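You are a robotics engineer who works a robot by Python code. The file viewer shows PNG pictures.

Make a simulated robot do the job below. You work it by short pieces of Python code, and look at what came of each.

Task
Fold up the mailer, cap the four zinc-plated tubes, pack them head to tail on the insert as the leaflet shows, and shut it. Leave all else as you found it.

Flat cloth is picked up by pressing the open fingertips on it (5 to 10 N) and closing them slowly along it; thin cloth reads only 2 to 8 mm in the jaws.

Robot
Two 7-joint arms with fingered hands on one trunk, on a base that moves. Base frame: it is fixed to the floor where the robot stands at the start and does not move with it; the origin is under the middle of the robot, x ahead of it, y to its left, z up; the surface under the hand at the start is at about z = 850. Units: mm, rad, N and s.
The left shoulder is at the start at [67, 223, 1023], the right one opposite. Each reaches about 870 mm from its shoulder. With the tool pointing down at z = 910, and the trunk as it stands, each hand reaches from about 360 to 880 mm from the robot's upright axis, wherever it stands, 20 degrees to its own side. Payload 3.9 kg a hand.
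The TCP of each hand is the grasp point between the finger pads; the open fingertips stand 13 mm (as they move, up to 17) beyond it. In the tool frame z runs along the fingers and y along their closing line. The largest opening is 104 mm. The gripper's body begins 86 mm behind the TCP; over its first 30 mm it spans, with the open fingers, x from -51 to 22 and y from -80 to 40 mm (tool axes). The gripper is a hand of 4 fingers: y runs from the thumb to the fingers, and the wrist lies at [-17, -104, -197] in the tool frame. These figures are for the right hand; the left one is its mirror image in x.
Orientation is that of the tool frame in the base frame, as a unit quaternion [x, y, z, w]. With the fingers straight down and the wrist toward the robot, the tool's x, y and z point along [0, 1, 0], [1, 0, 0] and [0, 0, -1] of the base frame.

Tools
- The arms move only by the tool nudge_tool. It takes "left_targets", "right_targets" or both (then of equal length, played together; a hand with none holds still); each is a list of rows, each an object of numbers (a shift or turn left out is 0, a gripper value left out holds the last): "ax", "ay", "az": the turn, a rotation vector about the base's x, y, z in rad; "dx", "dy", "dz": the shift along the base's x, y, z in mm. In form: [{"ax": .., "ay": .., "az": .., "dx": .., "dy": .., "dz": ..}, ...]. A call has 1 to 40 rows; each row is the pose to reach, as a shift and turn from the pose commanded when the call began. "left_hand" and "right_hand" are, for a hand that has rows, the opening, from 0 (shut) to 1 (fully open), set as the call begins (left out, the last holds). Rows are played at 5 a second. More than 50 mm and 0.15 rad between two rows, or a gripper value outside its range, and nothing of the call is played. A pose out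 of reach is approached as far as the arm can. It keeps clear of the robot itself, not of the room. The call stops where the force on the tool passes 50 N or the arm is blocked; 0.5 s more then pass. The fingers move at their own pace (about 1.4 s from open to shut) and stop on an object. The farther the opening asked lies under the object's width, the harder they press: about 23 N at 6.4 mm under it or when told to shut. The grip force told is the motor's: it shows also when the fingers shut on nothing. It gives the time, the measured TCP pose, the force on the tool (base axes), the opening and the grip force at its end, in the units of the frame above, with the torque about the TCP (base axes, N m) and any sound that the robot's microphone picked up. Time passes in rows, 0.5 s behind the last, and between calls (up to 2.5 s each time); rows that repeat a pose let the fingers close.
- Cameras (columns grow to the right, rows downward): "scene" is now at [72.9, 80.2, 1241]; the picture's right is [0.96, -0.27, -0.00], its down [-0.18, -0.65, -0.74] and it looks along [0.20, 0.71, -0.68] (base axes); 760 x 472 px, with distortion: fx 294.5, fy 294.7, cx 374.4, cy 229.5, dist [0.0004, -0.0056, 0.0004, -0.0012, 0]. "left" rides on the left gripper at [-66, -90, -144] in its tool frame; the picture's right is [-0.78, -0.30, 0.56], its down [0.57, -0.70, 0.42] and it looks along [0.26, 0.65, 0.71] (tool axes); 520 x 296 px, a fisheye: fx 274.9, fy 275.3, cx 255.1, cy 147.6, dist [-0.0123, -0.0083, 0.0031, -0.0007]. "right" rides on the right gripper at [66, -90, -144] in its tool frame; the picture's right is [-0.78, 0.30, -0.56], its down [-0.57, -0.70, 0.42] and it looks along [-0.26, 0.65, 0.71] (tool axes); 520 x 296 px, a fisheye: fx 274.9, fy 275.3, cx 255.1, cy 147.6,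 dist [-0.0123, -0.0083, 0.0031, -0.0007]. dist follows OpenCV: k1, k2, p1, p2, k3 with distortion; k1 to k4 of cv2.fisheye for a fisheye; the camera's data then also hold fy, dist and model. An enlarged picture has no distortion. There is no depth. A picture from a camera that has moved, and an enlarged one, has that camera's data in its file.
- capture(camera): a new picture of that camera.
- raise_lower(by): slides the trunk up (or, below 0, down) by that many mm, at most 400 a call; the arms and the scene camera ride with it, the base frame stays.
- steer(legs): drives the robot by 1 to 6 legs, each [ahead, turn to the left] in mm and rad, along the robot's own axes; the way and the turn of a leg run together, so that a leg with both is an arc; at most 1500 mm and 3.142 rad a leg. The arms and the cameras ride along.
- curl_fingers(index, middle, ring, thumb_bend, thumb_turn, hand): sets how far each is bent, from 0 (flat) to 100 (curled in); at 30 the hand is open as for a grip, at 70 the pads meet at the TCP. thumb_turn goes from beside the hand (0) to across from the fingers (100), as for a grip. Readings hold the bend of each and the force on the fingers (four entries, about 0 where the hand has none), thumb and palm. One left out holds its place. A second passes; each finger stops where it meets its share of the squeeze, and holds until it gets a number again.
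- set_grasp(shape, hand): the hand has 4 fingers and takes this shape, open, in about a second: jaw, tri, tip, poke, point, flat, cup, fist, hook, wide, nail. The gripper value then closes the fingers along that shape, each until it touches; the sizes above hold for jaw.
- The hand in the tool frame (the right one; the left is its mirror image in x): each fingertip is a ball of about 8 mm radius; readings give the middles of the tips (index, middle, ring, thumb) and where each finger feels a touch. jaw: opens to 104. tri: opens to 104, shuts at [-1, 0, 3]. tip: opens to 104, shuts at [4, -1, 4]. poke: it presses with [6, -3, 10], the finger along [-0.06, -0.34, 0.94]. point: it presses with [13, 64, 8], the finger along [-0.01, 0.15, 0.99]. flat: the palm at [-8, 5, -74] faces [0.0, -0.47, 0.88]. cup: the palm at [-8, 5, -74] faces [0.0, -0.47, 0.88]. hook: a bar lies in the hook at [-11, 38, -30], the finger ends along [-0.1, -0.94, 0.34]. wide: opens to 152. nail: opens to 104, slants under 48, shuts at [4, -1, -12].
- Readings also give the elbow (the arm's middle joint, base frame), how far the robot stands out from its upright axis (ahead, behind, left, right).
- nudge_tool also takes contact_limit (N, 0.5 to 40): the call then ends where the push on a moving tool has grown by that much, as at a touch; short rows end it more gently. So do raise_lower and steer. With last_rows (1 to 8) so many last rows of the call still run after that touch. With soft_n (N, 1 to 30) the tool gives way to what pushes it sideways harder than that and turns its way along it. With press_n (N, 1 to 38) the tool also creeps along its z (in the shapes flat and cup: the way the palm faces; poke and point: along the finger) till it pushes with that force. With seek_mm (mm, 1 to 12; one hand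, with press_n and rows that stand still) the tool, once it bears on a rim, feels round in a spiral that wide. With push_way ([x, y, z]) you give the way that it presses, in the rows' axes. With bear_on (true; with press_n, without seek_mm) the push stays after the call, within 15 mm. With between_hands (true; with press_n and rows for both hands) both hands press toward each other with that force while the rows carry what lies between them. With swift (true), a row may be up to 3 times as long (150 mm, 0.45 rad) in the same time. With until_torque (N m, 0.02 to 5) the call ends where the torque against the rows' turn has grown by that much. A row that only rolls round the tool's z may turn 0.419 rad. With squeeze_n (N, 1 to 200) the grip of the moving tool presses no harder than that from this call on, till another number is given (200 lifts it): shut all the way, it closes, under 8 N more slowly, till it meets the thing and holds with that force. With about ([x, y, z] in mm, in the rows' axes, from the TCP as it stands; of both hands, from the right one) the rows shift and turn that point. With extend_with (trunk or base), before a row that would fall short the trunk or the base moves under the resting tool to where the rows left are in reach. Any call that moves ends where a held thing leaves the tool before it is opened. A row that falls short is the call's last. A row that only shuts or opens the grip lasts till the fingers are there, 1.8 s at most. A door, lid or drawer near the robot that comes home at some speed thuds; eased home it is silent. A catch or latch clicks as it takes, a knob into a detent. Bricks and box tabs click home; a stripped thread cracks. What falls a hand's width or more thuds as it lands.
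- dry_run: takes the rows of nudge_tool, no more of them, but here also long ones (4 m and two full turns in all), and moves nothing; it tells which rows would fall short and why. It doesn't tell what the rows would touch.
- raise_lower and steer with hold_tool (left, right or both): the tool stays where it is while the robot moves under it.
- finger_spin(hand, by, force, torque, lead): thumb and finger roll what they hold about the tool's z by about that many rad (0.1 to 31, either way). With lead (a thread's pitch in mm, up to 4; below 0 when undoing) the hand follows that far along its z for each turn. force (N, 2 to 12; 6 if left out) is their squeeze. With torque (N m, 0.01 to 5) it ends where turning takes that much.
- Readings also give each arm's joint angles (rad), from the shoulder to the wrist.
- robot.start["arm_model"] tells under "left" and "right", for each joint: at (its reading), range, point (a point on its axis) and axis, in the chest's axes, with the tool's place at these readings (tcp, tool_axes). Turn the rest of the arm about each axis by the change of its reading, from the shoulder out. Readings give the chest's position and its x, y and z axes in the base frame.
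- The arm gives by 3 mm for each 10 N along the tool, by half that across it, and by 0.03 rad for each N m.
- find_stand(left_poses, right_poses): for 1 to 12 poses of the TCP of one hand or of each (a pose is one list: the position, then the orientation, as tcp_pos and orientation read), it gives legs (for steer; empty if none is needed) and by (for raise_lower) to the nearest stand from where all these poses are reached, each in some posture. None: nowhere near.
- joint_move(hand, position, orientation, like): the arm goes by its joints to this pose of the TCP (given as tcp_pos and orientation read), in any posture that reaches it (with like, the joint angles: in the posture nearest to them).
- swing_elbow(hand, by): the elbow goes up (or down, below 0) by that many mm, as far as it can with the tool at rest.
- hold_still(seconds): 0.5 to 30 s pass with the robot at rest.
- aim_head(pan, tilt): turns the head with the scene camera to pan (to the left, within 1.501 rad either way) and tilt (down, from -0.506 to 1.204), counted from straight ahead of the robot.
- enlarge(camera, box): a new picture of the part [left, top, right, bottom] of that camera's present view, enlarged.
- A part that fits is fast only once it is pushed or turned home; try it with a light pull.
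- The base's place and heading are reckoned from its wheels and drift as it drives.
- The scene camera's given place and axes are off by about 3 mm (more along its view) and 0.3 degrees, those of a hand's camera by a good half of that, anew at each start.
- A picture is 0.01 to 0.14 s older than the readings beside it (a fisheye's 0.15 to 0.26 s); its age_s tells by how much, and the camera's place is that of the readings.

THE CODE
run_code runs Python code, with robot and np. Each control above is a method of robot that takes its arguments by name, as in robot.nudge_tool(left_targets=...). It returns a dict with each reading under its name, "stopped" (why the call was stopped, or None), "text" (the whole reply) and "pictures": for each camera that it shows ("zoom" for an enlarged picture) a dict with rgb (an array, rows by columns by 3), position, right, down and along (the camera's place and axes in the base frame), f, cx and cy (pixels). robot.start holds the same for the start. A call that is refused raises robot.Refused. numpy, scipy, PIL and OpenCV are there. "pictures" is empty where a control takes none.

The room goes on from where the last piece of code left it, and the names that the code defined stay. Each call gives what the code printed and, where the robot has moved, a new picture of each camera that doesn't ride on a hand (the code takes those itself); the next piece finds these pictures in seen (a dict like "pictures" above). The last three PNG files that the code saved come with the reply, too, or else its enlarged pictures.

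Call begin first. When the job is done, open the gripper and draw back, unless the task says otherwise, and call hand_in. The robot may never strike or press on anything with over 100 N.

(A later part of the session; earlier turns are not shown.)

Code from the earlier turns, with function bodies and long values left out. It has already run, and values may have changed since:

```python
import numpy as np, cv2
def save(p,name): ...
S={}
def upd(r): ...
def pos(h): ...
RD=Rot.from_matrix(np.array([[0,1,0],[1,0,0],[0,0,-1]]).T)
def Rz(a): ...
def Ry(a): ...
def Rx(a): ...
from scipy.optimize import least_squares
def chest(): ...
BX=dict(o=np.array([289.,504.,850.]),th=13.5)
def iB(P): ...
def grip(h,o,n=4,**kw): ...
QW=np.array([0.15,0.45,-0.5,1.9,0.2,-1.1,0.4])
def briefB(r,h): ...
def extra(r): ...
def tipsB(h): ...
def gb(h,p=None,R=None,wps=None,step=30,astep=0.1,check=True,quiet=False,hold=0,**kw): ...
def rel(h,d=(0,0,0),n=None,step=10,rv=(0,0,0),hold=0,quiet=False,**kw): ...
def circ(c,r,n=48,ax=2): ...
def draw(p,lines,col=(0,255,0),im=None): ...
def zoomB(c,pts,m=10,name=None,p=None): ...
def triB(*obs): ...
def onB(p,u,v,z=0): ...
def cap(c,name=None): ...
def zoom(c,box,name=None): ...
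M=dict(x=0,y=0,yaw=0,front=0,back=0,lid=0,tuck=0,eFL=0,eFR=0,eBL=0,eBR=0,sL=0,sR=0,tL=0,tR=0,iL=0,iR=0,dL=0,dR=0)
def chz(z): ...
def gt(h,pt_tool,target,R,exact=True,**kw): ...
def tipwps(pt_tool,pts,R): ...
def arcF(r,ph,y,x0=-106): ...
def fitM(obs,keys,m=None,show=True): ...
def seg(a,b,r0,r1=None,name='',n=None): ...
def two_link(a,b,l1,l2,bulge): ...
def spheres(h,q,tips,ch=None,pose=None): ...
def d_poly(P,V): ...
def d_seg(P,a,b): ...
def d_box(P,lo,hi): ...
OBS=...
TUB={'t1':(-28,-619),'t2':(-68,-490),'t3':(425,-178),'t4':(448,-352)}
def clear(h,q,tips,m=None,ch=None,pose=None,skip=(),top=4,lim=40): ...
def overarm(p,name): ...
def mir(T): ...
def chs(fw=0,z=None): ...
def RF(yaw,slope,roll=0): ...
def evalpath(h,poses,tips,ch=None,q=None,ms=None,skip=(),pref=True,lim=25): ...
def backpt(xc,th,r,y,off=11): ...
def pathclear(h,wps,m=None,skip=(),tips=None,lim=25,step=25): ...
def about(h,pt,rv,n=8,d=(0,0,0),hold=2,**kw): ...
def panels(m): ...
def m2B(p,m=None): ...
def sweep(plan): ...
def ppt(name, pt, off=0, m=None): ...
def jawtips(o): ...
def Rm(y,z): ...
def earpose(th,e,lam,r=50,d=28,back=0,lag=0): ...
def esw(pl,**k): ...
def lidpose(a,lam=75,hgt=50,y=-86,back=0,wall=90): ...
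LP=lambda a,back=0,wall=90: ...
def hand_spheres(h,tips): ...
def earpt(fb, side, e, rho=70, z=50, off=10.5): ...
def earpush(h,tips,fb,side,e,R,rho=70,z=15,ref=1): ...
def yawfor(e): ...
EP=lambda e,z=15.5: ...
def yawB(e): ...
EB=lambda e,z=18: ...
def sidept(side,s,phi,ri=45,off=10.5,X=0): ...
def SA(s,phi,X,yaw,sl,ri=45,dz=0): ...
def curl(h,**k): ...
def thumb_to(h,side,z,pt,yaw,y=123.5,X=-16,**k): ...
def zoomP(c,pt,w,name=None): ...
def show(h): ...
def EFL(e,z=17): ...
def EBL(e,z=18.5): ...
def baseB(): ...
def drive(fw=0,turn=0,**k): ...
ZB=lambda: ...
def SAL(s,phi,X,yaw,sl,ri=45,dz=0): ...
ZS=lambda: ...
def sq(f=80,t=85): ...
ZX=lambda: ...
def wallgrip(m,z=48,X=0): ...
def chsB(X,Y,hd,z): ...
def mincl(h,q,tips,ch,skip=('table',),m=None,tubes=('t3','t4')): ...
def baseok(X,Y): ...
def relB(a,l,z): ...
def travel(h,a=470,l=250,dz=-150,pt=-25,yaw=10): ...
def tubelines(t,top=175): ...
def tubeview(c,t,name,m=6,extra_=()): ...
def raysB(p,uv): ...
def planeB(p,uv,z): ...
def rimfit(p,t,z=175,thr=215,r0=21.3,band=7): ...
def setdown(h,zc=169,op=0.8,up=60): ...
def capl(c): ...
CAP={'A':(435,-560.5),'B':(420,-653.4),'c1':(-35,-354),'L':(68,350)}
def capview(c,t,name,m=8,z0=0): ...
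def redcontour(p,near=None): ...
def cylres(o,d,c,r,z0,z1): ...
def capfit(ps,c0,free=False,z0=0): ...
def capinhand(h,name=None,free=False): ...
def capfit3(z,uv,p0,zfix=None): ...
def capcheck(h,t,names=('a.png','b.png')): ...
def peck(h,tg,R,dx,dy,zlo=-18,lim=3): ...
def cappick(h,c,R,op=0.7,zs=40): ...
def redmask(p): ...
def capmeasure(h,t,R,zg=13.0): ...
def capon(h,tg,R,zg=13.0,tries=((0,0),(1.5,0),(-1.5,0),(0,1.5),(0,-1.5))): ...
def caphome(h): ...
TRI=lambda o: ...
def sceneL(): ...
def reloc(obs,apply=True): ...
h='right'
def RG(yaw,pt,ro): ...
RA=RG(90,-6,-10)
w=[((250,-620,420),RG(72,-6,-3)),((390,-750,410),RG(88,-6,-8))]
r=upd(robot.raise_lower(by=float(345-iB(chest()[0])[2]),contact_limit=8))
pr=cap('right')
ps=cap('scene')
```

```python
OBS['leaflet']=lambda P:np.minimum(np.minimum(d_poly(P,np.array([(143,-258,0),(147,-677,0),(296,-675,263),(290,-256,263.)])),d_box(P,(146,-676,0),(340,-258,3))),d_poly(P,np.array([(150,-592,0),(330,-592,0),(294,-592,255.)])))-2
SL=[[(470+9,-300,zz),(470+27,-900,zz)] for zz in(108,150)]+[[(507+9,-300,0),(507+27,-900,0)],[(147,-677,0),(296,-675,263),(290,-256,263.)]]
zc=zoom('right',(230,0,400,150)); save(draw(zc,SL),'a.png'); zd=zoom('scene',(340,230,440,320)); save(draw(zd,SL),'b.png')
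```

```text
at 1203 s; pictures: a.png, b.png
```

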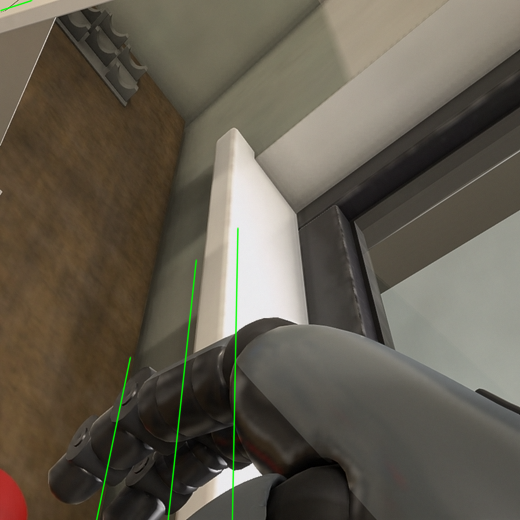

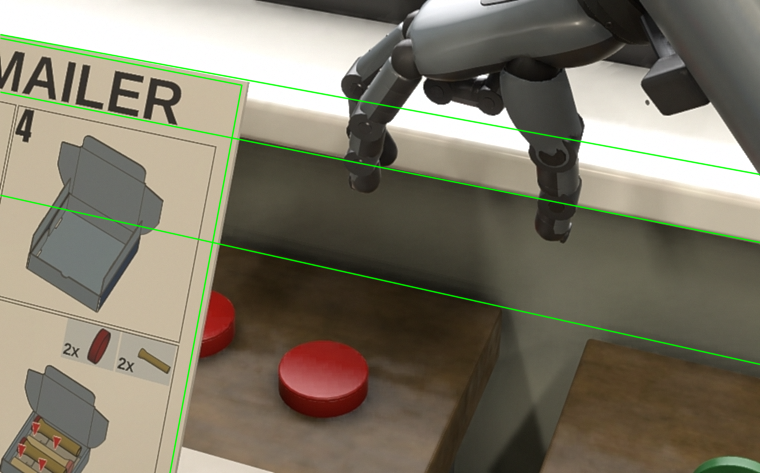

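```python
OBS['leaflet']=lambda P:np.minimum(np.minimum(d_poly(P,np.array([(143,-258,0),(147,-678,0),(297,-680,263),(290,-256,263.)])),d_box(P,(146,-677,0),(340,-258,3))),d_poly(P,np.array([(150,-592,0),(330,-592,0),(294,-592,255.)])))-2
RBp=RG(88,-1,-3); c=np.array([*CAP['B'],0])
w=[(c+[-10,-40,110],RBp),(c+[0,0,45],RBp)]; pathclear(h,w+[(c+[0,0,13],RBp)],M,lim=60,tips=TRI(72))
gb(h,wps=w,step=15,contact_limit=4,hold=3)
print(clear(h,S[h+'_joint angles'],S[h+'_fingertips'],lim=80))
z=capview('right',CAP['B'],'a.png'); print(capfit([z],CAP['B'])); z=capview('scene',CAP['B'],'b.png',m=25); print(capfit([z],CAP['B']))
```

```text
path right margin 0.57 err 0.0 q [ 0.3  0.9  0.2  1.1  1.1 -1.2 -0.7] [(0, 'table', 'thumb_t'), (28, 'sill', 'palm'), (47, 'fixt', 'elbow'), (52, 'leaflet', 'w6')]
right t=1209.9 stop=None B=[ 416.1 -668.3   44.4] F=[-0.5  0.4  0.2] T=[-0.03  0.02  0.01] open=80.6 grip=0.1 ff=[0.0, 0.0, 0.1, 0.1, 0.1, 0.0]
   elbowB=[ 140. -987.  198.] j=[ 0.32  0.92  0.26  1.2   1.12 -1.26 -0.68]
[(29, 'sill', 'palm'), (32, 'table', 'thumb_t'), (51, 'leaflet', 'w6'), (66, 'wallB', 'palm')]
(array([ 418.73, -666.47]), 0.08)
(array([ 416.87, -666.16]), 0.17)
at 1210 s; pictures: scene, a.png, b.png
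```

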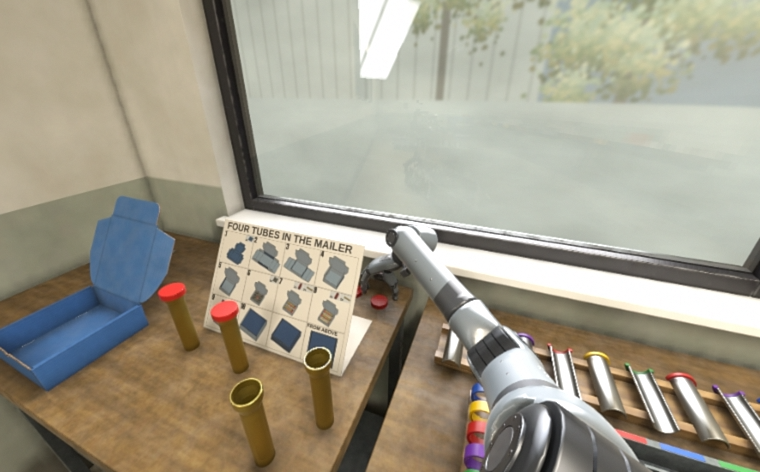

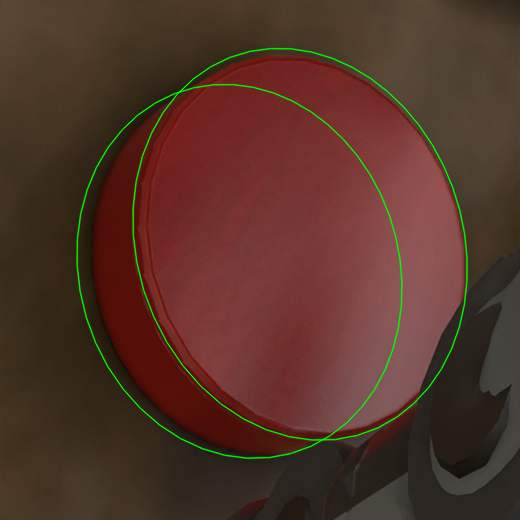

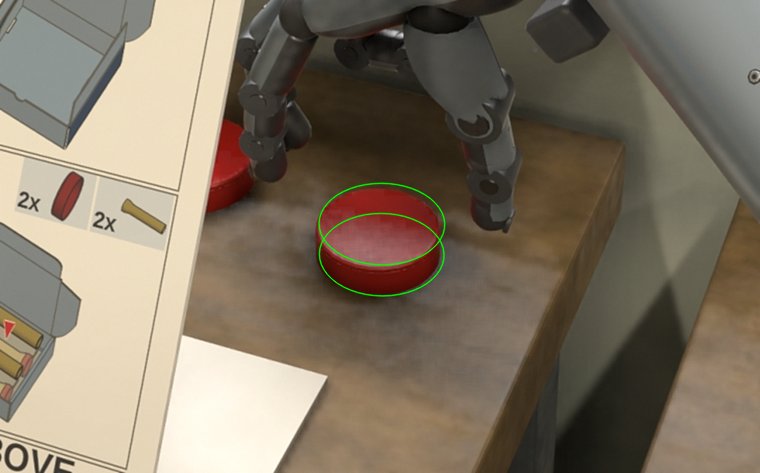

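```python
CAP['B']=(417.5,-666.4)
Pg=cappick(h,CAP['B'],RBp,op=0.68)
rel(h,(0,0,30),step=8,hold=1); z=zoomP('scene',iB(pos(h)),25,'b.png')
t=np.array(TUB['t2'])
Rp=lambda yaw,R0,y0:Rz(yaw-y0)*R0
w=[((400,-730,120),RBp),((385,-760,220),RBp),((250,-760,260),RBp)]
pathclear(h,w,M,lim=60)
for fw,zz in[(0,480),(0,580),(-150,500),(-250,500)]:
    print(fw,zz); evalpath(h,[(np.array([*TUB[k],z_]),Rp(85,RBp,88)) for k in('t2','t1') for z_ in(215,176)],S[h+'_fingertips'],chs(fw,zz),q=QW,skip=('t1','t2'))
```

```text
right settled [ 417.6 -666.    40.9]
right t=1214.4 stop=None B=[ 417.4 -665.8   16.2] F=[-0.4 -1.1 -0.2] T=[ 0.01 -0.01  0.01] open=70.0 grip=0.0 ff=[0.0, 0.1, 0.0, 0.0, 0.0, 0.0]
   elbowB=[ 139. -981.  196.] j=[ 0.34  0.9   0.24  1.13  1.13 -1.21 -0.74]
right t=1217.3 stop=stopped in row 6 (right hand): the force on the tool changed by as much as was asked; the commanded pose now lies on the row's line, as far along as the tool got B=[ 417.4 -665.7   13.2] F=[ 0.3 -0.2  0.3] T=[-0.04 -0.01  0.04] open=61.2 grip=0.0 ff=[0.1, 0.0, 0.0, 0.0, 0.4, 0.0]
   elbowB=[ 136. -983.  193.] j=[ 0.33  0.89  0.24  1.12  1.13 -1.21 -0.75]
  >> stopped in row 6 (right hand): the force on the tool changed by as much as was asked; the commanded pose now lies on the row's line, as far along as the tool got
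[[408.7, -627.1, 9.1], [429.6, -628.7, 10.4], [416.4, -704.6, 10.0]] [0.1, 0.0, 0.0, 0.0, 0.4, 0.0]
right t=1219.2 stop=None B=[ 417.3 -665.5   13.1] F=[-0.5 -0.3 -0.2] T=[-0.02  0.01 -0.02] open=44.3 grip=9.3 ff=[4.1, 4.9, 0.0, 0.1, 9.4, 0.1]
   elbowB=[ 136. -983.  193.] j=[ 0.33  0.89  0.24  1.12  1.13 -1.21 -0.75]
[[9.5, 28.6, 4.3], [-10.4, 27.9, 3.8], [-30.2, -7.9, -62.0], [-0.6, -34.6, 3.4]] [[408.9, -636.5, 9.0], [428.7, -637.9, 10.5], [417.1, -700.0, 9.0]]
right t=1220.4 stop=None B=[ 416.6 -665.1   43.7] F=[ 0.1 -0.4 -0.4] T=[0.02 0.01 0.01] open=43.8 grip=9.4 ff=[4.1, 4.8, 0.0, 0.0, 8.9, 0.0]
   elbowB=[ 140. -982.  199.] j=[ 0.34  0.92  0.25  1.18  1.13 -1.26 -0.7 ]
  path right margin 0.25 err 0.0 q [-0.   1.   0.8  2.1  1.3 -1.8 -0.1] [(30, 'leaflet', 'index'), (32, 'sill', 'palm'), (45, 'table', 'thumb_t'), (50, 'fixt', 'elbow')]
0 480
0 e 0.04 mg 0.02 4 [-0.2  0.6 -0.   2.5  0.5 -1.5  0.2] el [   28. -1102.   239.] []
1 e 0.0 mg 0.06 4 [-0.3  0.6 -0.1  2.5  0.4 -1.4  0.2] el [   13. -1119.   237.] []
2 e 0.0 mg 0.1 4 [ 0.   0.5 -0.4  2.4  0.2 -1.6  0.4] el [   25. -1018.   222.] []
3 e 0.0 mg 0.15 4 [-0.   0.5 -0.5  2.4  0.2 -1.5  0.4] el [   19. -1040.   221.] []
0 580
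0 e 0.0 mg 0.17 4 [-0.4  0.7 -0.2  2.3  0.3 -1.1  0.2] el [   25. -1142.   355.] []
1 e 0.0 mg 0.27 4 [-0.4  0.6 -0.2  2.2  0.3 -1.   0.2] el [   15. -1145.   350.] []
2 e 0.0 mg 0.27 4 [-0.1  0.5 -0.5  2.2  0.1 -1.3  0.4] el [   -2. -1064.   315.] []
3 e 0.0 mg 0.37 4 [-0.2  0.5 -0.5  2.1  0.  -1.2  0.4] el [   -8. -1073.   314.] []
-150 500
0 e 0.0 mg 0.52 4 [ 0.2  0.7 -0.2  2.   0.5 -1.4  0.2] el [   31. -1123.   281.] []
1 e 0.0 mg 0.57 4 [ 0.2  0.6 -0.2  1.9  0.5 -1.3  0.2] el [   22. -1133.   273.] []
2 e 0.0 mg 0.61 6 [ 0.4  0.5 -0.4  1.9  0.4 -1.4  0.4] el [   -0. -1052.   277.] []
3 e 0.0 mg 0.69 4 [ 0.4  0.5 -0.5  1.8  0.3 -1.3  0.4] el [   -6. -1064.   269.] []
-250 500
0 e 0.0 mg 0.75 6 [ 0.5  0.6 -0.3  1.6  0.6 -1.3  0.2] el [    0. -1131.   312.] []
1 e 0.0 mg 0.84 6 [ 0.5  0.6 -0.3  1.5  0.6 -1.2  0.1] el [   -7. -1136.   302.] []
2 e 0.0 mg 0.76 6 [ 0.7  0.4 -0.4  1.4  0.4 -1.2  0.3] el [  -43. -1070.   319.] []
3 e 0.0 mg 0.81 2 [ 0.7  0.4 -0.5  1.4  0.4 -1.2  0.3] el [  -48. -1076.   309.] []
at 1220 s; pictures: scene, b.png
```

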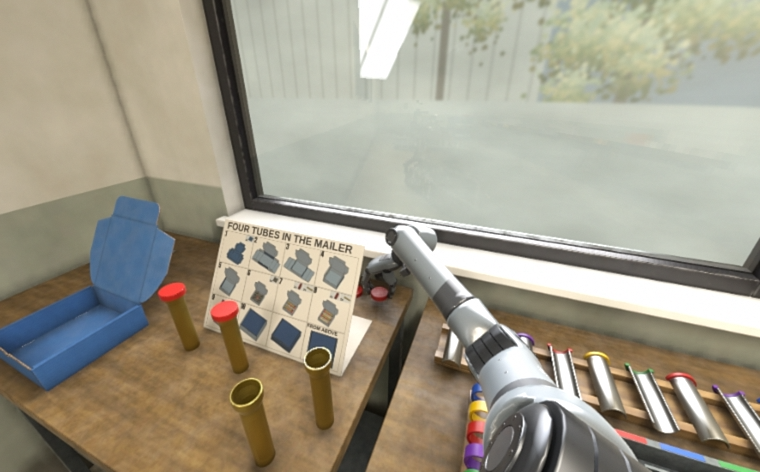

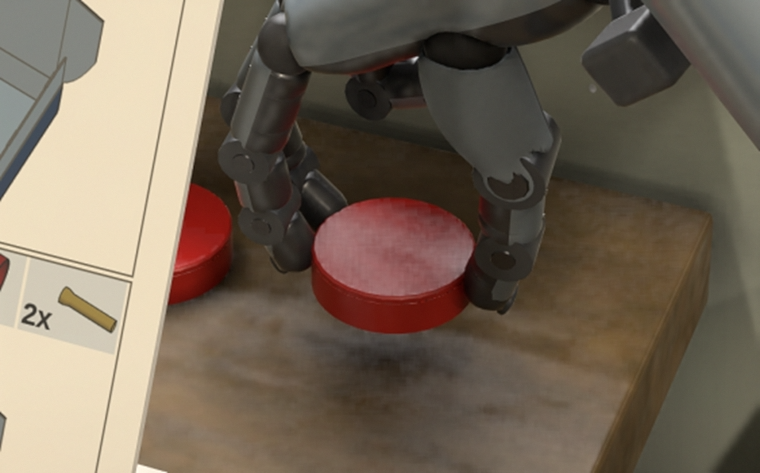

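```python
gb(h,wps=[((400,-730,120),RBp),((390,-755,150),RBp)],step=20,quiet=True)
r=upd(robot.raise_lower(by=280)); extra(r); print(iB(chest()[0]).round(),iB(pos(h)).round())
upd(robot.aim_head(pan=-0.6,tilt=0.75))
for k in('t1','t2'):
    z=tubeview('scene',TUB[k],k+'.png'); f=rimfit(z,TUB[k],thr=170); print(k,TUB[k],f); TUB[k]=tuple(f[0])
t=np.array(TUB['t2']); RC=Rp(85,RBp,88)
w=[((250,-760,350),RC),((110,-735,225),RC)]; pathclear(h,w+[((*t,215),RC),((*t,176),RC)],M,lim=60,skip=('t2',))
```

```text
[ -344. -1011.   624.] [ 391. -755.  430.]
t1 (-40, -624) (array([ -40., -624.]), np.float64(21.3), 0)
t2 (55, -690) (array([  53.2, -697.2]), np.float64(22.15), 36)
  path right margin 0.24 err 0.0 q [-0.4  0.3 -0.2  2.1  0.2 -1.  -0.1] []
at 1228 s; pictures: scene, t1.png, t2.png
```

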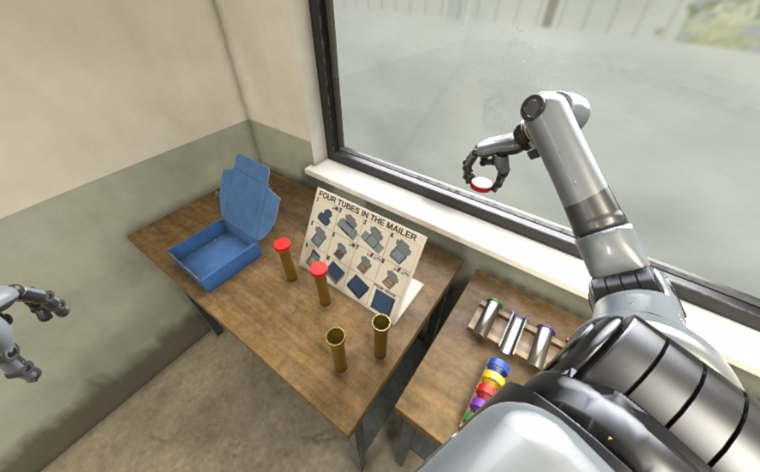

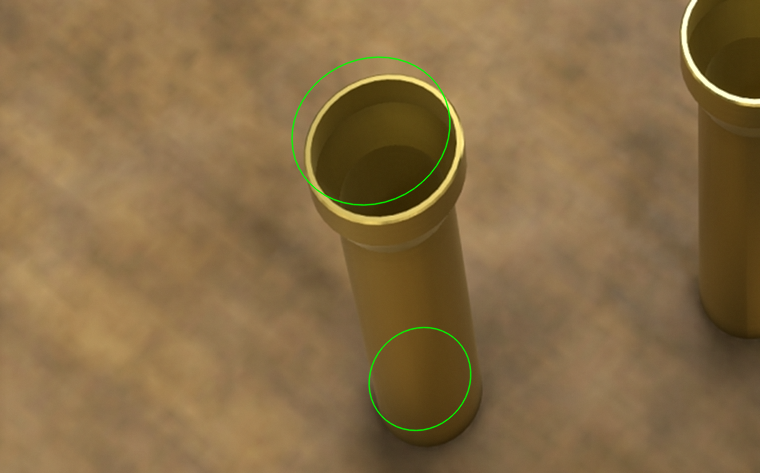

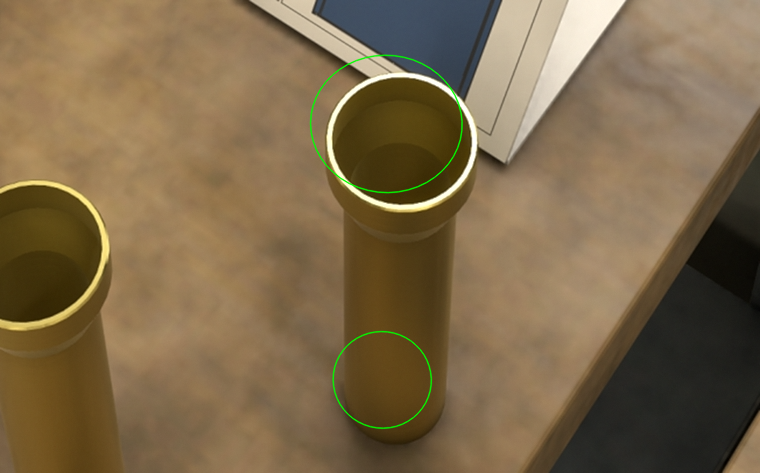

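```python
def rimfit(p,t,z=175,thr=None,r0=22.1,band=7):
    g=cv2.GaussianBlur(p['rgb'][...,1].astype(np.float32),(0,0),0.8); o,d=raysB(p,[[p['cx'],p['cy']]]); sc=p['f']/np.linalg.norm(o-[*t,z]); k=int(sc*3.5)|1
    th=cv2.morphologyEx(g,cv2.MORPH_TOPHAT,cv2.getStructuringElement(cv2.MORPH_ELLIPSE,(k,k))); dark=cv2.erode(g,cv2.getStructuringElement(cv2.MORPH_ELLIPSE,(k,k)))
    v,u=np.nonzero((th>28)&(g>150)&(dark<110)); kk=max(1,len(u)//6000); u,v=u[::kk],v[::kk]
    P=planeB(p,np.c_[u,v],z)[:,:2]; best=(-1,None)
    for dx in np.arange(-10,10.1,1):
        for dy in np.arange(-10,10.1,1):
            c=np.array(t)+[dx,dy]; m=np.abs(np.linalg.norm(P-c,axis=1)-r0)<1
            n=len(set((np.arctan2(*(P[m]-c).T)*10).astype(int)))+m.sum()*1e-4
            if n>best[0]: best=(n,c)
    c=best[1]; r=r0
    for b in(2,1.5,1.2):
        m=np.abs(np.linalg.norm(P-c,axis=1)-r)<b; Q=P[m]
        ang=((np.arctan2(*(Q-c).T[::-1])+np.pi)/(2*np.pi)*36).astype(int)%36; w=1/np.bincount(ang,minlength=36)[ang]
        s=least_squares(lambda x:np.sqrt(w)*(np.linalg.norm(Q-x[:2],axis=1)-x[2]),[*c,r]).x; c=s[:2]; r=s[2]
    return c.round(1),round(r,2),len(set(ang))
for k in('t1','t2'):
    z=tubeview('scene',TUB[k],k+'.png'); f=rimfit(z,TUB[k]); print(k,TUB[k],f); TUB[k]=tuple(f[0])
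t=np.array(TUB['t2'])
gb(h,wps=w,step=25,quiet=True)
tg1,tg2=capmeasure(h,t,RC,Pg[2])
```

```text
t1 (np.float64(-40.0), np.float64(-624.0)) (array([ -41.9, -630.8]), np.float64(22.25), 36)
t2 (np.float64(53.2), np.float64(-697.2)) (array([  53.1, -697.4]), np.float64(22.18), 36)
rim (array([  52.6, -698.9]), np.float64(22.44), 15) cap (array([  95.5 , -744.49]), 80, 161) cam off [ 0.5 -1.4] tip off [-0.8 -2. ] target [  52.1 -697.5] scene-based [  53.9 -695.4]
at 1233 s; pictures: scene, t2.png, a.png, b.png
```

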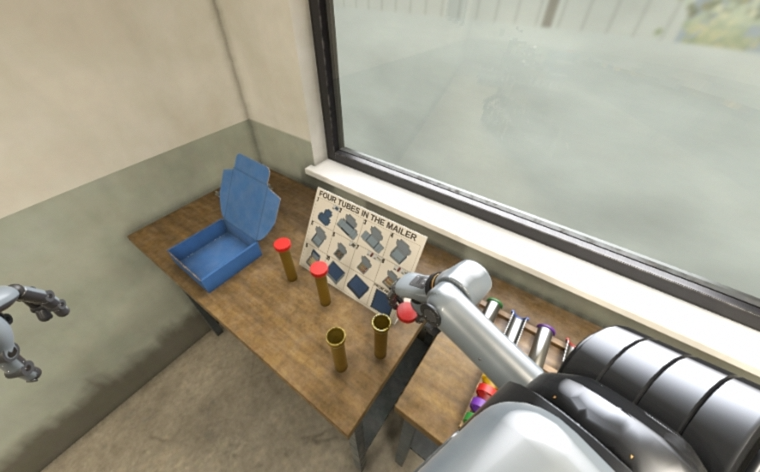

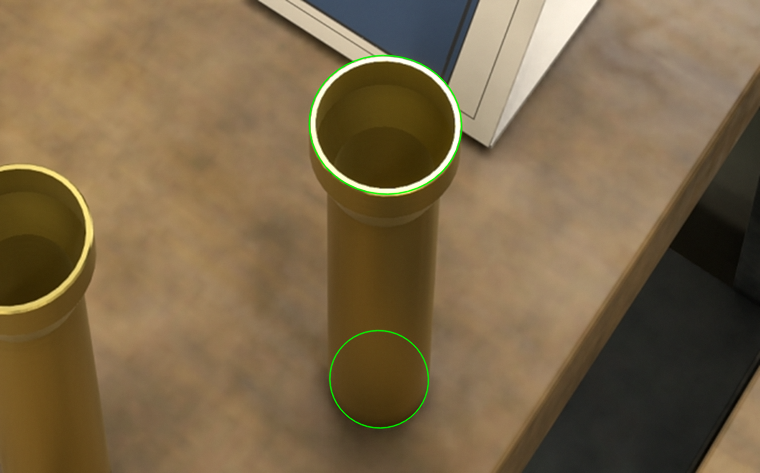

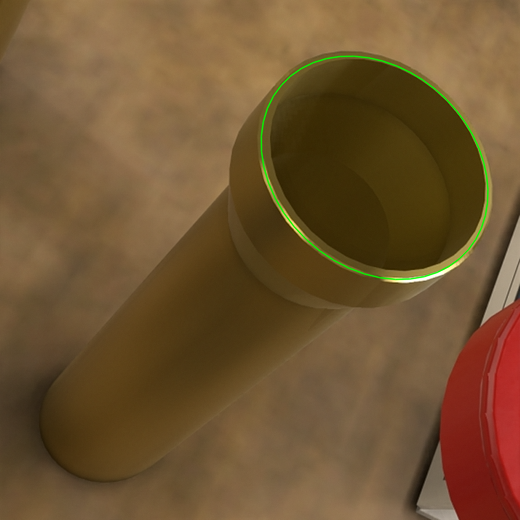

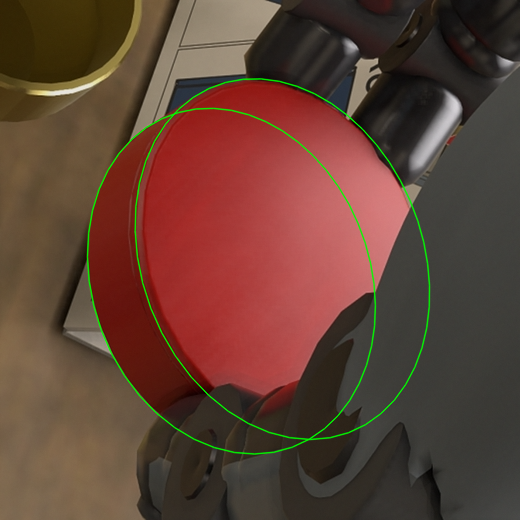

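```python
ok=capon(h,(tg1+[0.3,0.4]+tg2)/2,RC,Pg[2]); print(ok)
if ok: print(caphome(h))
zs,zh=capcheck(h,t)
```

```text
right settled [  53.6 -696.5  192.7]
  >> stopped in row 11 (right hand): the force on the tool changed by as much as was asked; the commanded pose now lies on the row's line, as far along as the tool got
(0, 0) [  54.6 -695.7  186.5] [0.1 0.5 2. ]
right settled [  54.9 -695.9  192.5]
  >> stopped in row 10 (right hand): the force on the tool changed by as much as was asked; the commanded pose now lies on the row's line, as far along as the tool got
(1.5, 0) [  54.6 -696.3  186.8] [1.  0.6 2.2]
right settled [  51.4 -696.6  192.1]
  >> heard: snap
  >> stopped in row 23 (right hand): the force on the tool changed by as much as was asked; the commanded pose now lies on the row's line, as far along as the tool got
(-1.5, 0) [  52.2 -697.3  177.8] [-0.5  0.6  1.5]
True
right t=1252.8 stop=None B=[  51.2 -694.9  174.5] F=[ 1.9  0.2 16.6] T=[-0.04 -0.   -0.06] open=43.7 grip=16.6 ff=[7.5, 10.1, 0.0, 0.0, 17.0, 0.1]
   elbowB=[  -66. -1133.   361.] j=[-0.41  0.3  -0.16  2.13  0.22 -1.   -0.07]
lifted [  53.  -695.9  184.2] [ 0.07  0.09 -3.08]
True
at 1258 s; pictures: scene, a.png, b.png
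```

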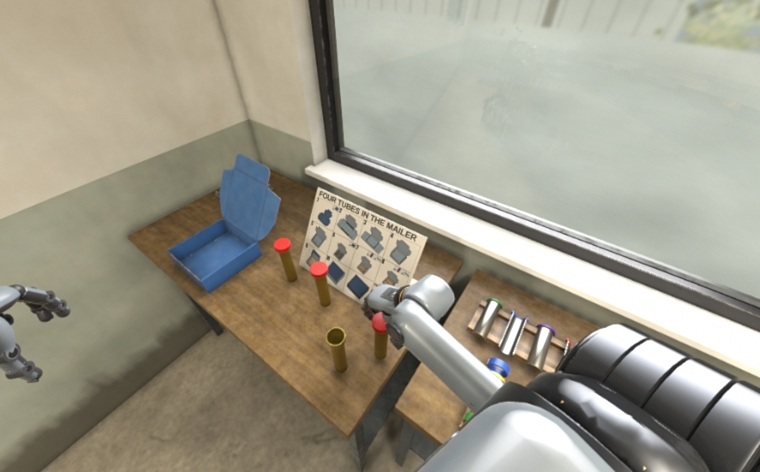

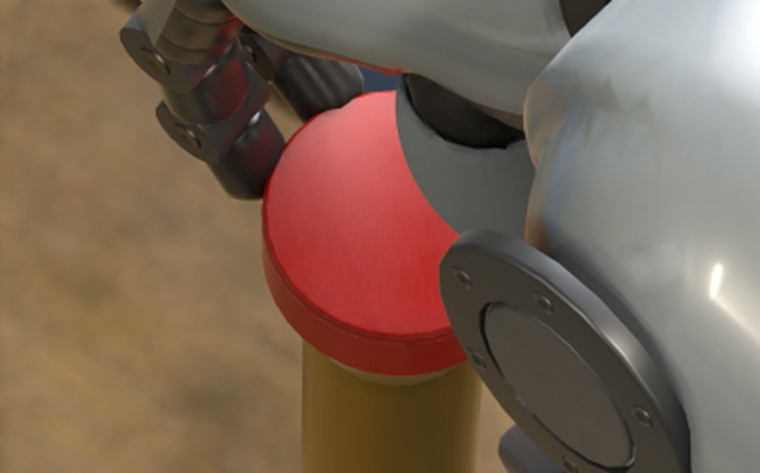

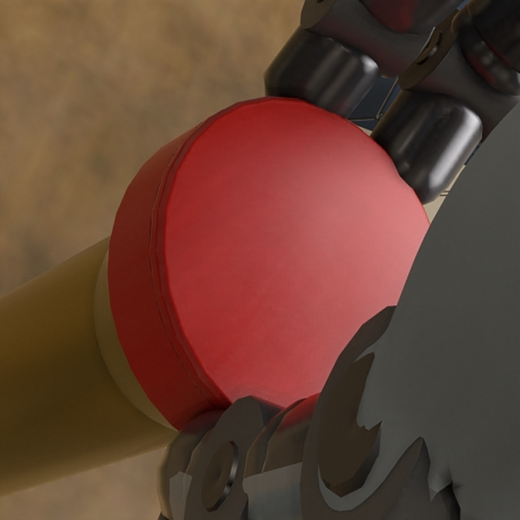

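```python
gb(h,wps=[((56,-690,195),RC),((72,-590,195),RC)],step=15,hold=1,quiet=True)
p=setdown(h,176,op=0.72); TUB['t2']=tuple(p[:2].round(1))
w=[((120,-640,300),RC),((250,-720,400),RC),((390,-750,430),RG(88,-6,-8))]; pathclear(h,w,M,lim=60); gb(h,wps=w,step=30,quiet=True)
q=np.array(S[h+'_joint angles']); print(q.round(2)); print(clear(h,q,S[h+'_fingertips'],ch=chs(0,345),lim=80))
```

```text
right t=1263.0 stop=stopped in row 7 (right hand): the force on the tool changed by as much as was asked; the commanded pose now lies on the row's line, as far along as the tool got B=[  70.6 -590.8  178.9] F=[ 0.6  0.6 -3.5] T=[ 0.02 -0.    0.02] open=41.7 grip=15.7 ff=[7.0, 8.8, 0.0, 0.1, 15.0, 0.0]
   elbowB=[  -33. -1033.   350.] j=[-0.06  0.3  -0.18  1.85  0.24 -1.06 -0.02]
  >> stopped in row 7 (right hand): the force on the tool changed by as much as was asked; the commanded pose now lies on the row's line, as far along as the tool got
  path right margin 0.32 err 0.0 q [ 0.1  0.8  0.7  1.7  1.1 -1.5 -0.6] []
[ 0.09  0.83  0.68  1.68  1.06 -1.53 -0.63]
[(25, 'fixt', 'elbow'), (48, 'rings', 'elbow'), (71, 'sill', 'ring')]
at 1271 s; pictures: scene
```

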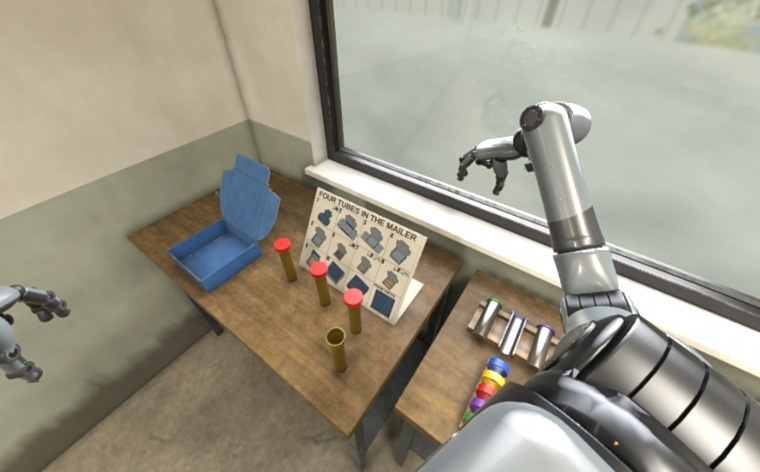

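```python
r=upd(robot.swing_elbow(hand=h,by=35)); briefB(r,h)
r=upd(robot.raise_lower(by=float(345-iB(chest()[0])[2]),contact_limit=8)); briefB(r,h); extra(r)
upd(robot.aim_head(pan=-0.85,tilt=0.45))
c=np.array([*CAP['A'],0]); grip(h,0.66,n=1)
for R_ in (RG(90,-6,-10),RG(90,-4,-8),RG(92,-3,-8),RG(88,-4,-10)):
    w=[((405,-700,70),R_),(c+[-8,-40,38],R_),(c+[0,0,36],R_),(c+[0,0,14],R_)]; pathclear(h,w,M,lim=50,tips=TRI(68),skip=('table',))
```

```text
right t=1271.6 stop=None B=[ 391.  -748.9  429.1] F=[ 0.7  0.2 -0.4] T=[-0.   -0.01  0.  ] open=77.4 grip=0.1 ff=[0.1, 0.0, 0.1, 0.0, 0.0, 0.0]
   elbowB=[  132. -1088.   477.] j=[-0.06  0.98  0.6   1.68  1.23 -1.37 -0.55]
right t=1289.6 stop=None B=[ 391.4 -749.6  146.7] F=[ 0.1 -0.1  0.6] T=[-0.   -0.02 -0.01] open=77.4 grip=0.0 ff=[0.0, 0.0, 0.1, 0.0, 0.0, 0.1]
   elbowB=[  131. -1088.   200.] j=[-0.06  0.99  0.6   1.68  1.24 -1.35 -0.55]
  path right margin 0.7 err 0.0 q [ 0.6  0.8  0.   0.8  1.1 -1.  -0.9] [(16, 'leaflet', 'fore'), (20, 'sill', 'palm'), (36, 'fixt', 'elbow')]
  path right margin 0.68 err 0.001 q [ 0.7  0.9  0.   0.7  1.1 -1.  -0.9] [(14, 'leaflet', 'fore'), (17, 'sill', 'palm'), (42, 'fixt', 'elbow')]
  path right margin 0.61 err 0.001 q [ 0.7  0.9 -0.   0.6  1.1 -1.  -1. ] [(12, 'leaflet', 'fore'), (17, 'sill', 'palm'), (44, 'fixt', 'elbow')]
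  path right margin 0.69 err 0.0 q [ 0.6  0.8  0.   0.8  1.1 -1.  -0.8] [(8, 'leaflet', 'fore'), (19, 'sill', 'palm'), (39, 'fixt', 'elbow')]
at 1292 s; pictures: scene
```

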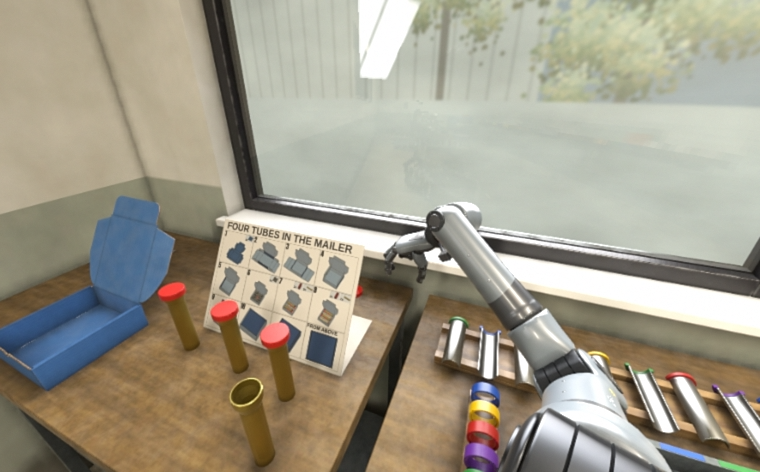

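```python
RA=RG(92,-4,-5)
w=[((408,-700,70),RA),(c+[-6,-45,38],RA),(c+[0,0,36],RA),(c+[0,0,14],RA)]; pathclear(h,w,M,lim=50,tips=TRI(68),skip=('table',))
gb(h,wps=w[:2],step=12,contact_limit=3,hold=2); print(clear(h,S[h+'_joint angles'],S[h+'_fingertips'],lim=60))
pathclear(h,w[2:],M,lim=50,tips=TRI(68),skip=('table',))
z=zoom('scene',(310,200,480,340),'b.png'); z=capview('right',CAP['A'],'a.png'); print(capfit([z],CAP['A']))
```

```text
path right margin 0.36 err 0.001 q [ 0.9  0.9 -0.   0.4  1.2 -1.1 -1.1] [(13, 'sill', 'palm'), (15, 'leaflet', 'fore'), (44, 'fixt', 'elbow'), (49, 'wallB', 'w7')]
right t=1299.7 stop=None B=[ 428.1 -622.    38. ] F=[-0.1 -0.6  1.2] T=[ 0.01 -0.03  0.01] open=68.9 grip=0.1 ff=[0.1, 0.0, 0.0, 0.0, 0.0, 0.0]
   elbowB=[ 142. -942.  220.] j=[ 0.52  0.92  0.14  0.95  1.18 -1.17 -0.86]
[(19, 'sill', 'palm'), (22, 'table', 'thumb_t'), (50, 'leaflet', 'fore'), (56, 'wallB', 'palm')]
  path right margin 0.36 err 0.001 q [ 0.9  0.9 -0.   0.4  1.2 -1.1 -1.1] [(13, 'sill', 'palm'), (15, 'leaflet', 'fore'), (49, 'wallB', 'w7')]
(array([ 434.38, -573.64]), 0.19)
at 1300 s; pictures: scene, b.png, a.png
```

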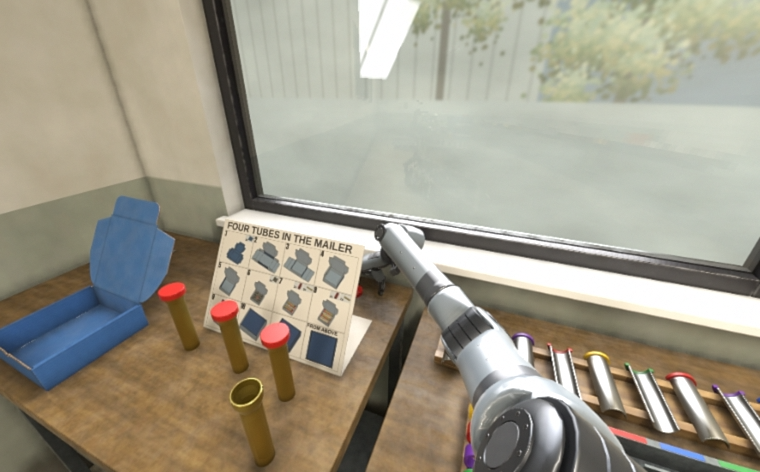

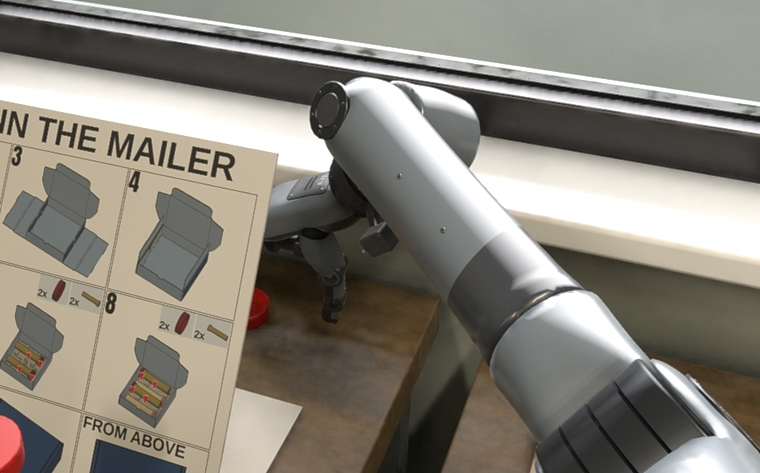

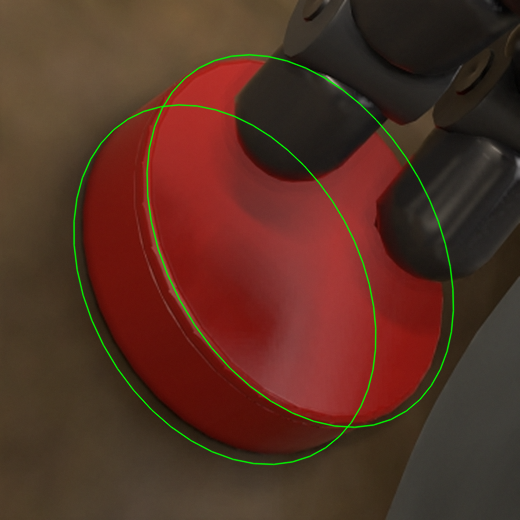

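```python
c=np.array([433.7,-574,0])
r=gb(h,c+[0,0,34],RA,step=6,contact_limit=2.5,hold=1); print(clear(h,S[h+'_joint angles'],S[h+'_fingertips'],lim=60))
z=zoom('scene',(310,200,480,340),'b.png')
if not r['stopped']:
    r=gb(h,c+[0,0,12],RA,step=2,contact_limit=2.5); print(tipsB(h).round(1),S[h+'_finger forces'],clear(h,S[h+'_joint angles'],S[h+'_fingertips'],lim=60))
    z=capview('right',CAP['A'],'a.png',m=25)
```

```text
right t=1302.2 stop=None B=[ 432.6 -573.1   33.7] F=[ 0.4  0.  -0.1] T=[-0.03 -0.01  0.02] open=68.9 grip=0.0 ff=[0.0, 0.1, 0.0, 0.0, 0.0, 0.0]
   elbowB=[ 137. -878.  261.] j=[ 0.82  0.87  0.01  0.56  1.16 -1.1  -0.99]
[(14, 'leaflet', 'fore'), (14, 'sill', 'palm'), (17, 'table', 'thumb_t'), (51, 'wallB', 'palm')]
right t=1305.0 stop=stopped in row 11 (right hand): the force on the tool changed by as much as was asked; the commanded pose now lies on the row's line, as far along as the tool got B=[ 432.5 -573.    15.2] F=[-0.2  0.8  0.3] T=[-0.04  0.02 -0.03] open=69.5 grip=0.1 ff=[0.0, 0.0, 0.0, 0.0, 0.6, 0.1]
   elbowB=[ 140. -857.  286.] j=[ 0.96  0.94 -0.48  0.36  1.62 -0.99 -1.09]
  >> stopped in row 11 (right hand): the force on the tool changed by as much as was asked; the commanded pose now lies on the row's line, as far along as the tool got
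[[ 420.1 -531.4   12.8]
 [ 441.5 -530.6   14.6]
 [ 458.1 -582.7   71.4]
 [ 434.6 -615.6    9.2]] [0.0, 0.0, 0.0, 0.0, 0.6, 0.1] [(0, 'table', 'thumb_t'), (14, 'leaflet', 'fore'), (15, 'sill', 'palm'), (51, 'wallB', 'w7')]
at 1305 s; pictures: scene, b.png, a.png
```

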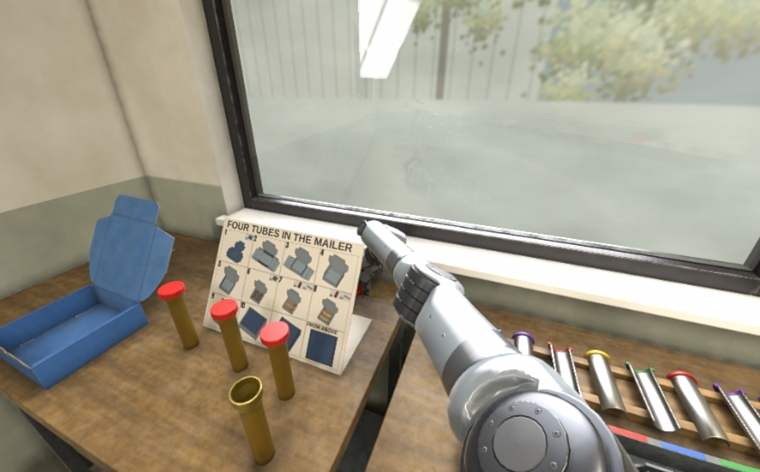

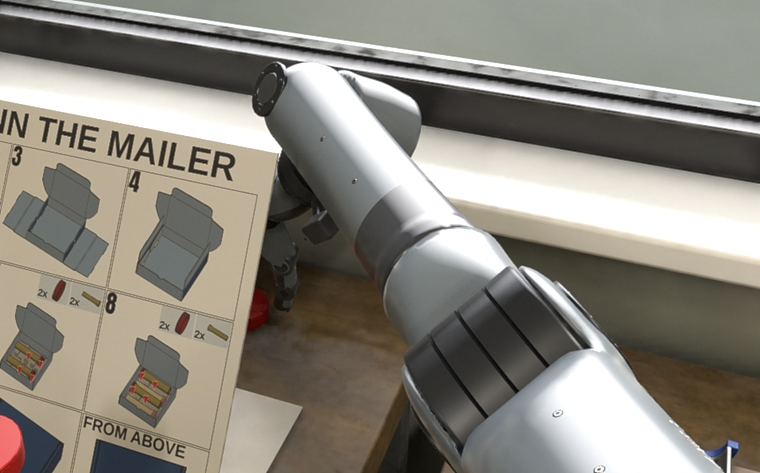

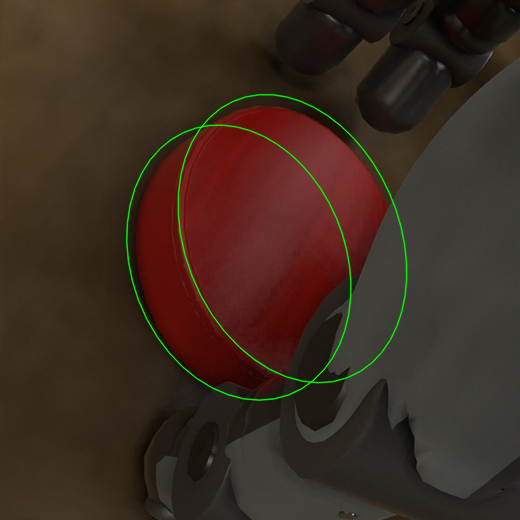

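```python
grip(h,0.58,n=3)
r=gb(h,wps=[((431,-600,16),RG(91,-2.5,-4)),((422,-660,15),RBp)],step=5,contact_limit=4,hold=2)
rel(h,(0,4,25),step=6,hold=2,quiet=True)
z=capview('right',(422,-655),'a.png',m=15); f=capfit([z],(422,-655)); print(f); z=capview('scene',(422,-655),'b.png',m=25); print(capfit([z],(422,-655)))
```

```text
right t=1311.3 stop=None B=[ 424.2 -661.1   14.9] F=[ 1.   0.8 -0.1] T=[-0.02  0.    0.02] open=61.1 grip=0.0 ff=[0.0, 0.0, 0.0, 0.1, 0.0, 0.0]
   elbowB=[  171. -1010.   261.] j=[ 0.36  1.23 -0.28  1.1   1.63 -0.92 -0.7 ]
(array([ 427.64, -657.39]), 0.22)
(array([ 426.38, -655.62]), 0.2)
at 1313 s; pictures: scene, a.png, b.png
```

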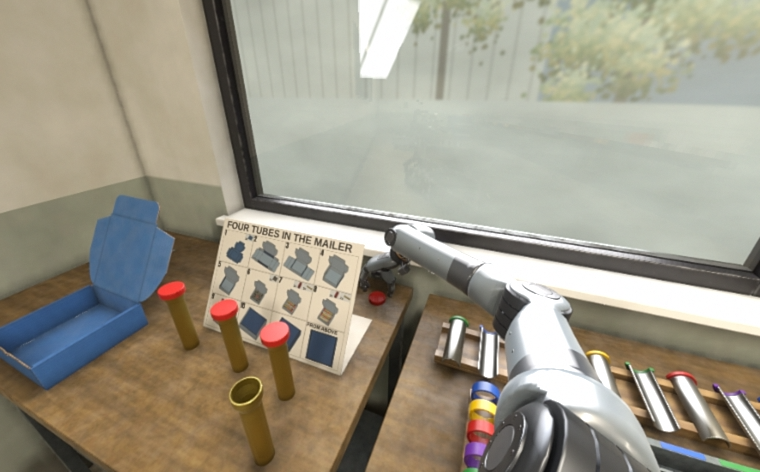

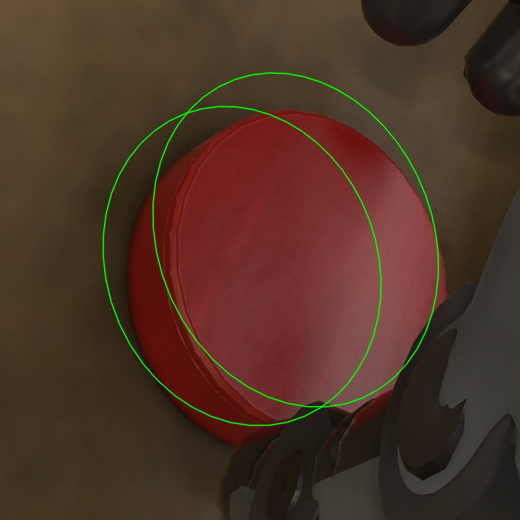

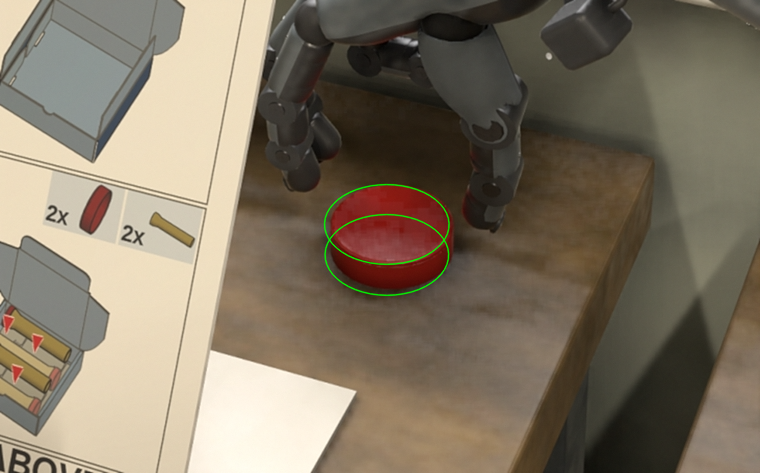

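```python
Pg=cappick(h,(426.5,-656.5),RBp,op=0.68,zs=36)
rel(h,(0,0,30),step=8,hold=1,quiet=True)
gb(h,wps=[((400,-730,120),RBp),((390,-755,150),RBp)],step=20,quiet=True)
r=upd(robot.raise_lower(by=280)); extra(r)
upd(robot.aim_head(pan=-0.6,tilt=0.75))
z=tubeview('scene',TUB['t1'],'c.png'); f=rimfit(z,TUB['t1']); print(f); TUB['t1']=tuple(f[0]); t=np.array(TUB['t1'])
w=[((250,-760,350),RC),((60,-700,260),RC),((0,-675,225),RC)]; pathclear(h,w+[((*t,215),RC),((*t,176),RC)],M,lim=60,skip=('t1',))
gb(h,wps=w,step=25,quiet=True)
tg1,tg2=capmeasure(h,t,RC,Pg[2])
```

```text
right settled [ 426.9 -657.6   35.8]
right t=1316.2 stop=None B=[ 426.7 -655.6   18.4] F=[ 0.2 -0.1 -0.1] T=[-0.01  0.    0.01] open=70.3 grip=0.1 ff=[0.0, 0.1, 0.0, 0.0, 0.1, 0.0]
   elbowB=[ 169. -997.  261.] j=[ 0.41  1.21 -0.29  1.06  1.61 -0.95 -0.7 ]
right t=1319.6 stop=stopped in row 7 (right hand): the force on the tool changed by as much as was asked; the commanded pose now lies on the row's line, as far along as the tool got B=[ 426.5 -656.7   12.9] F=[-0.5 -0.3  0.5] T=[ 0.01 -0.    0.01] open=60.6 grip=0.0 ff=[0.0, 0.0, 0.1, 0.1, 0.2, 0.0]
   elbowB=[ 170. -998.  262.] j=[ 0.41  1.22 -0.31  1.05  1.62 -0.94 -0.71]
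  >> stopped in row 7 (right hand): the force on the tool changed by as much as was asked; the commanded pose now lies on the row's line, as far along as the tool got
[[418.1, -618.2, 9.3], [439.1, -619.4, 9.7], [424.8, -695.5, 9.5]] [0.0, 0.0, 0.1, 0.1, 0.2, 0.0]
right t=1321.7 stop=None B=[ 426.5 -656.7   13.1] F=[-0.9  0.2  0.4] T=[-0.04  0.02  0.01] open=43.0 grip=9.4 ff=[4.0, 4.6, 0.0, 0.0, 9.3, 0.0]
   elbowB=[ 170. -998.  262.] j=[ 0.41  1.22 -0.31  1.05  1.62 -0.94 -0.71]
[[9.4, 30.3, 4.3], [-10.3, 29.3, 4.0], [-30.1, -7.8, -63.7], [-0.6, -33.5, 3.4]] [[418.3, -626.0, 8.8], [437.9, -627.7, 10.1], [426.1, -690.1, 9.2]]
(array([ -42. , -630.7]), np.float64(22.27), 36)
  path right margin 0.15 err 0.0 q [-0.   0.8 -0.8  2.1  0.  -1.   0.8] []
rim (array([ -41.5, -633.2]), np.float64(22.45), 16) cap (array([   0.85, -677.02]), 85, 160) cam off [ 1.  -1.9] tip off [ 1.1 -1.3] target [ -42.5 -631.3] scene-based [ -43.1 -629.4]
at 1336 s; pictures: scene, c.png, a.png, b.png
```

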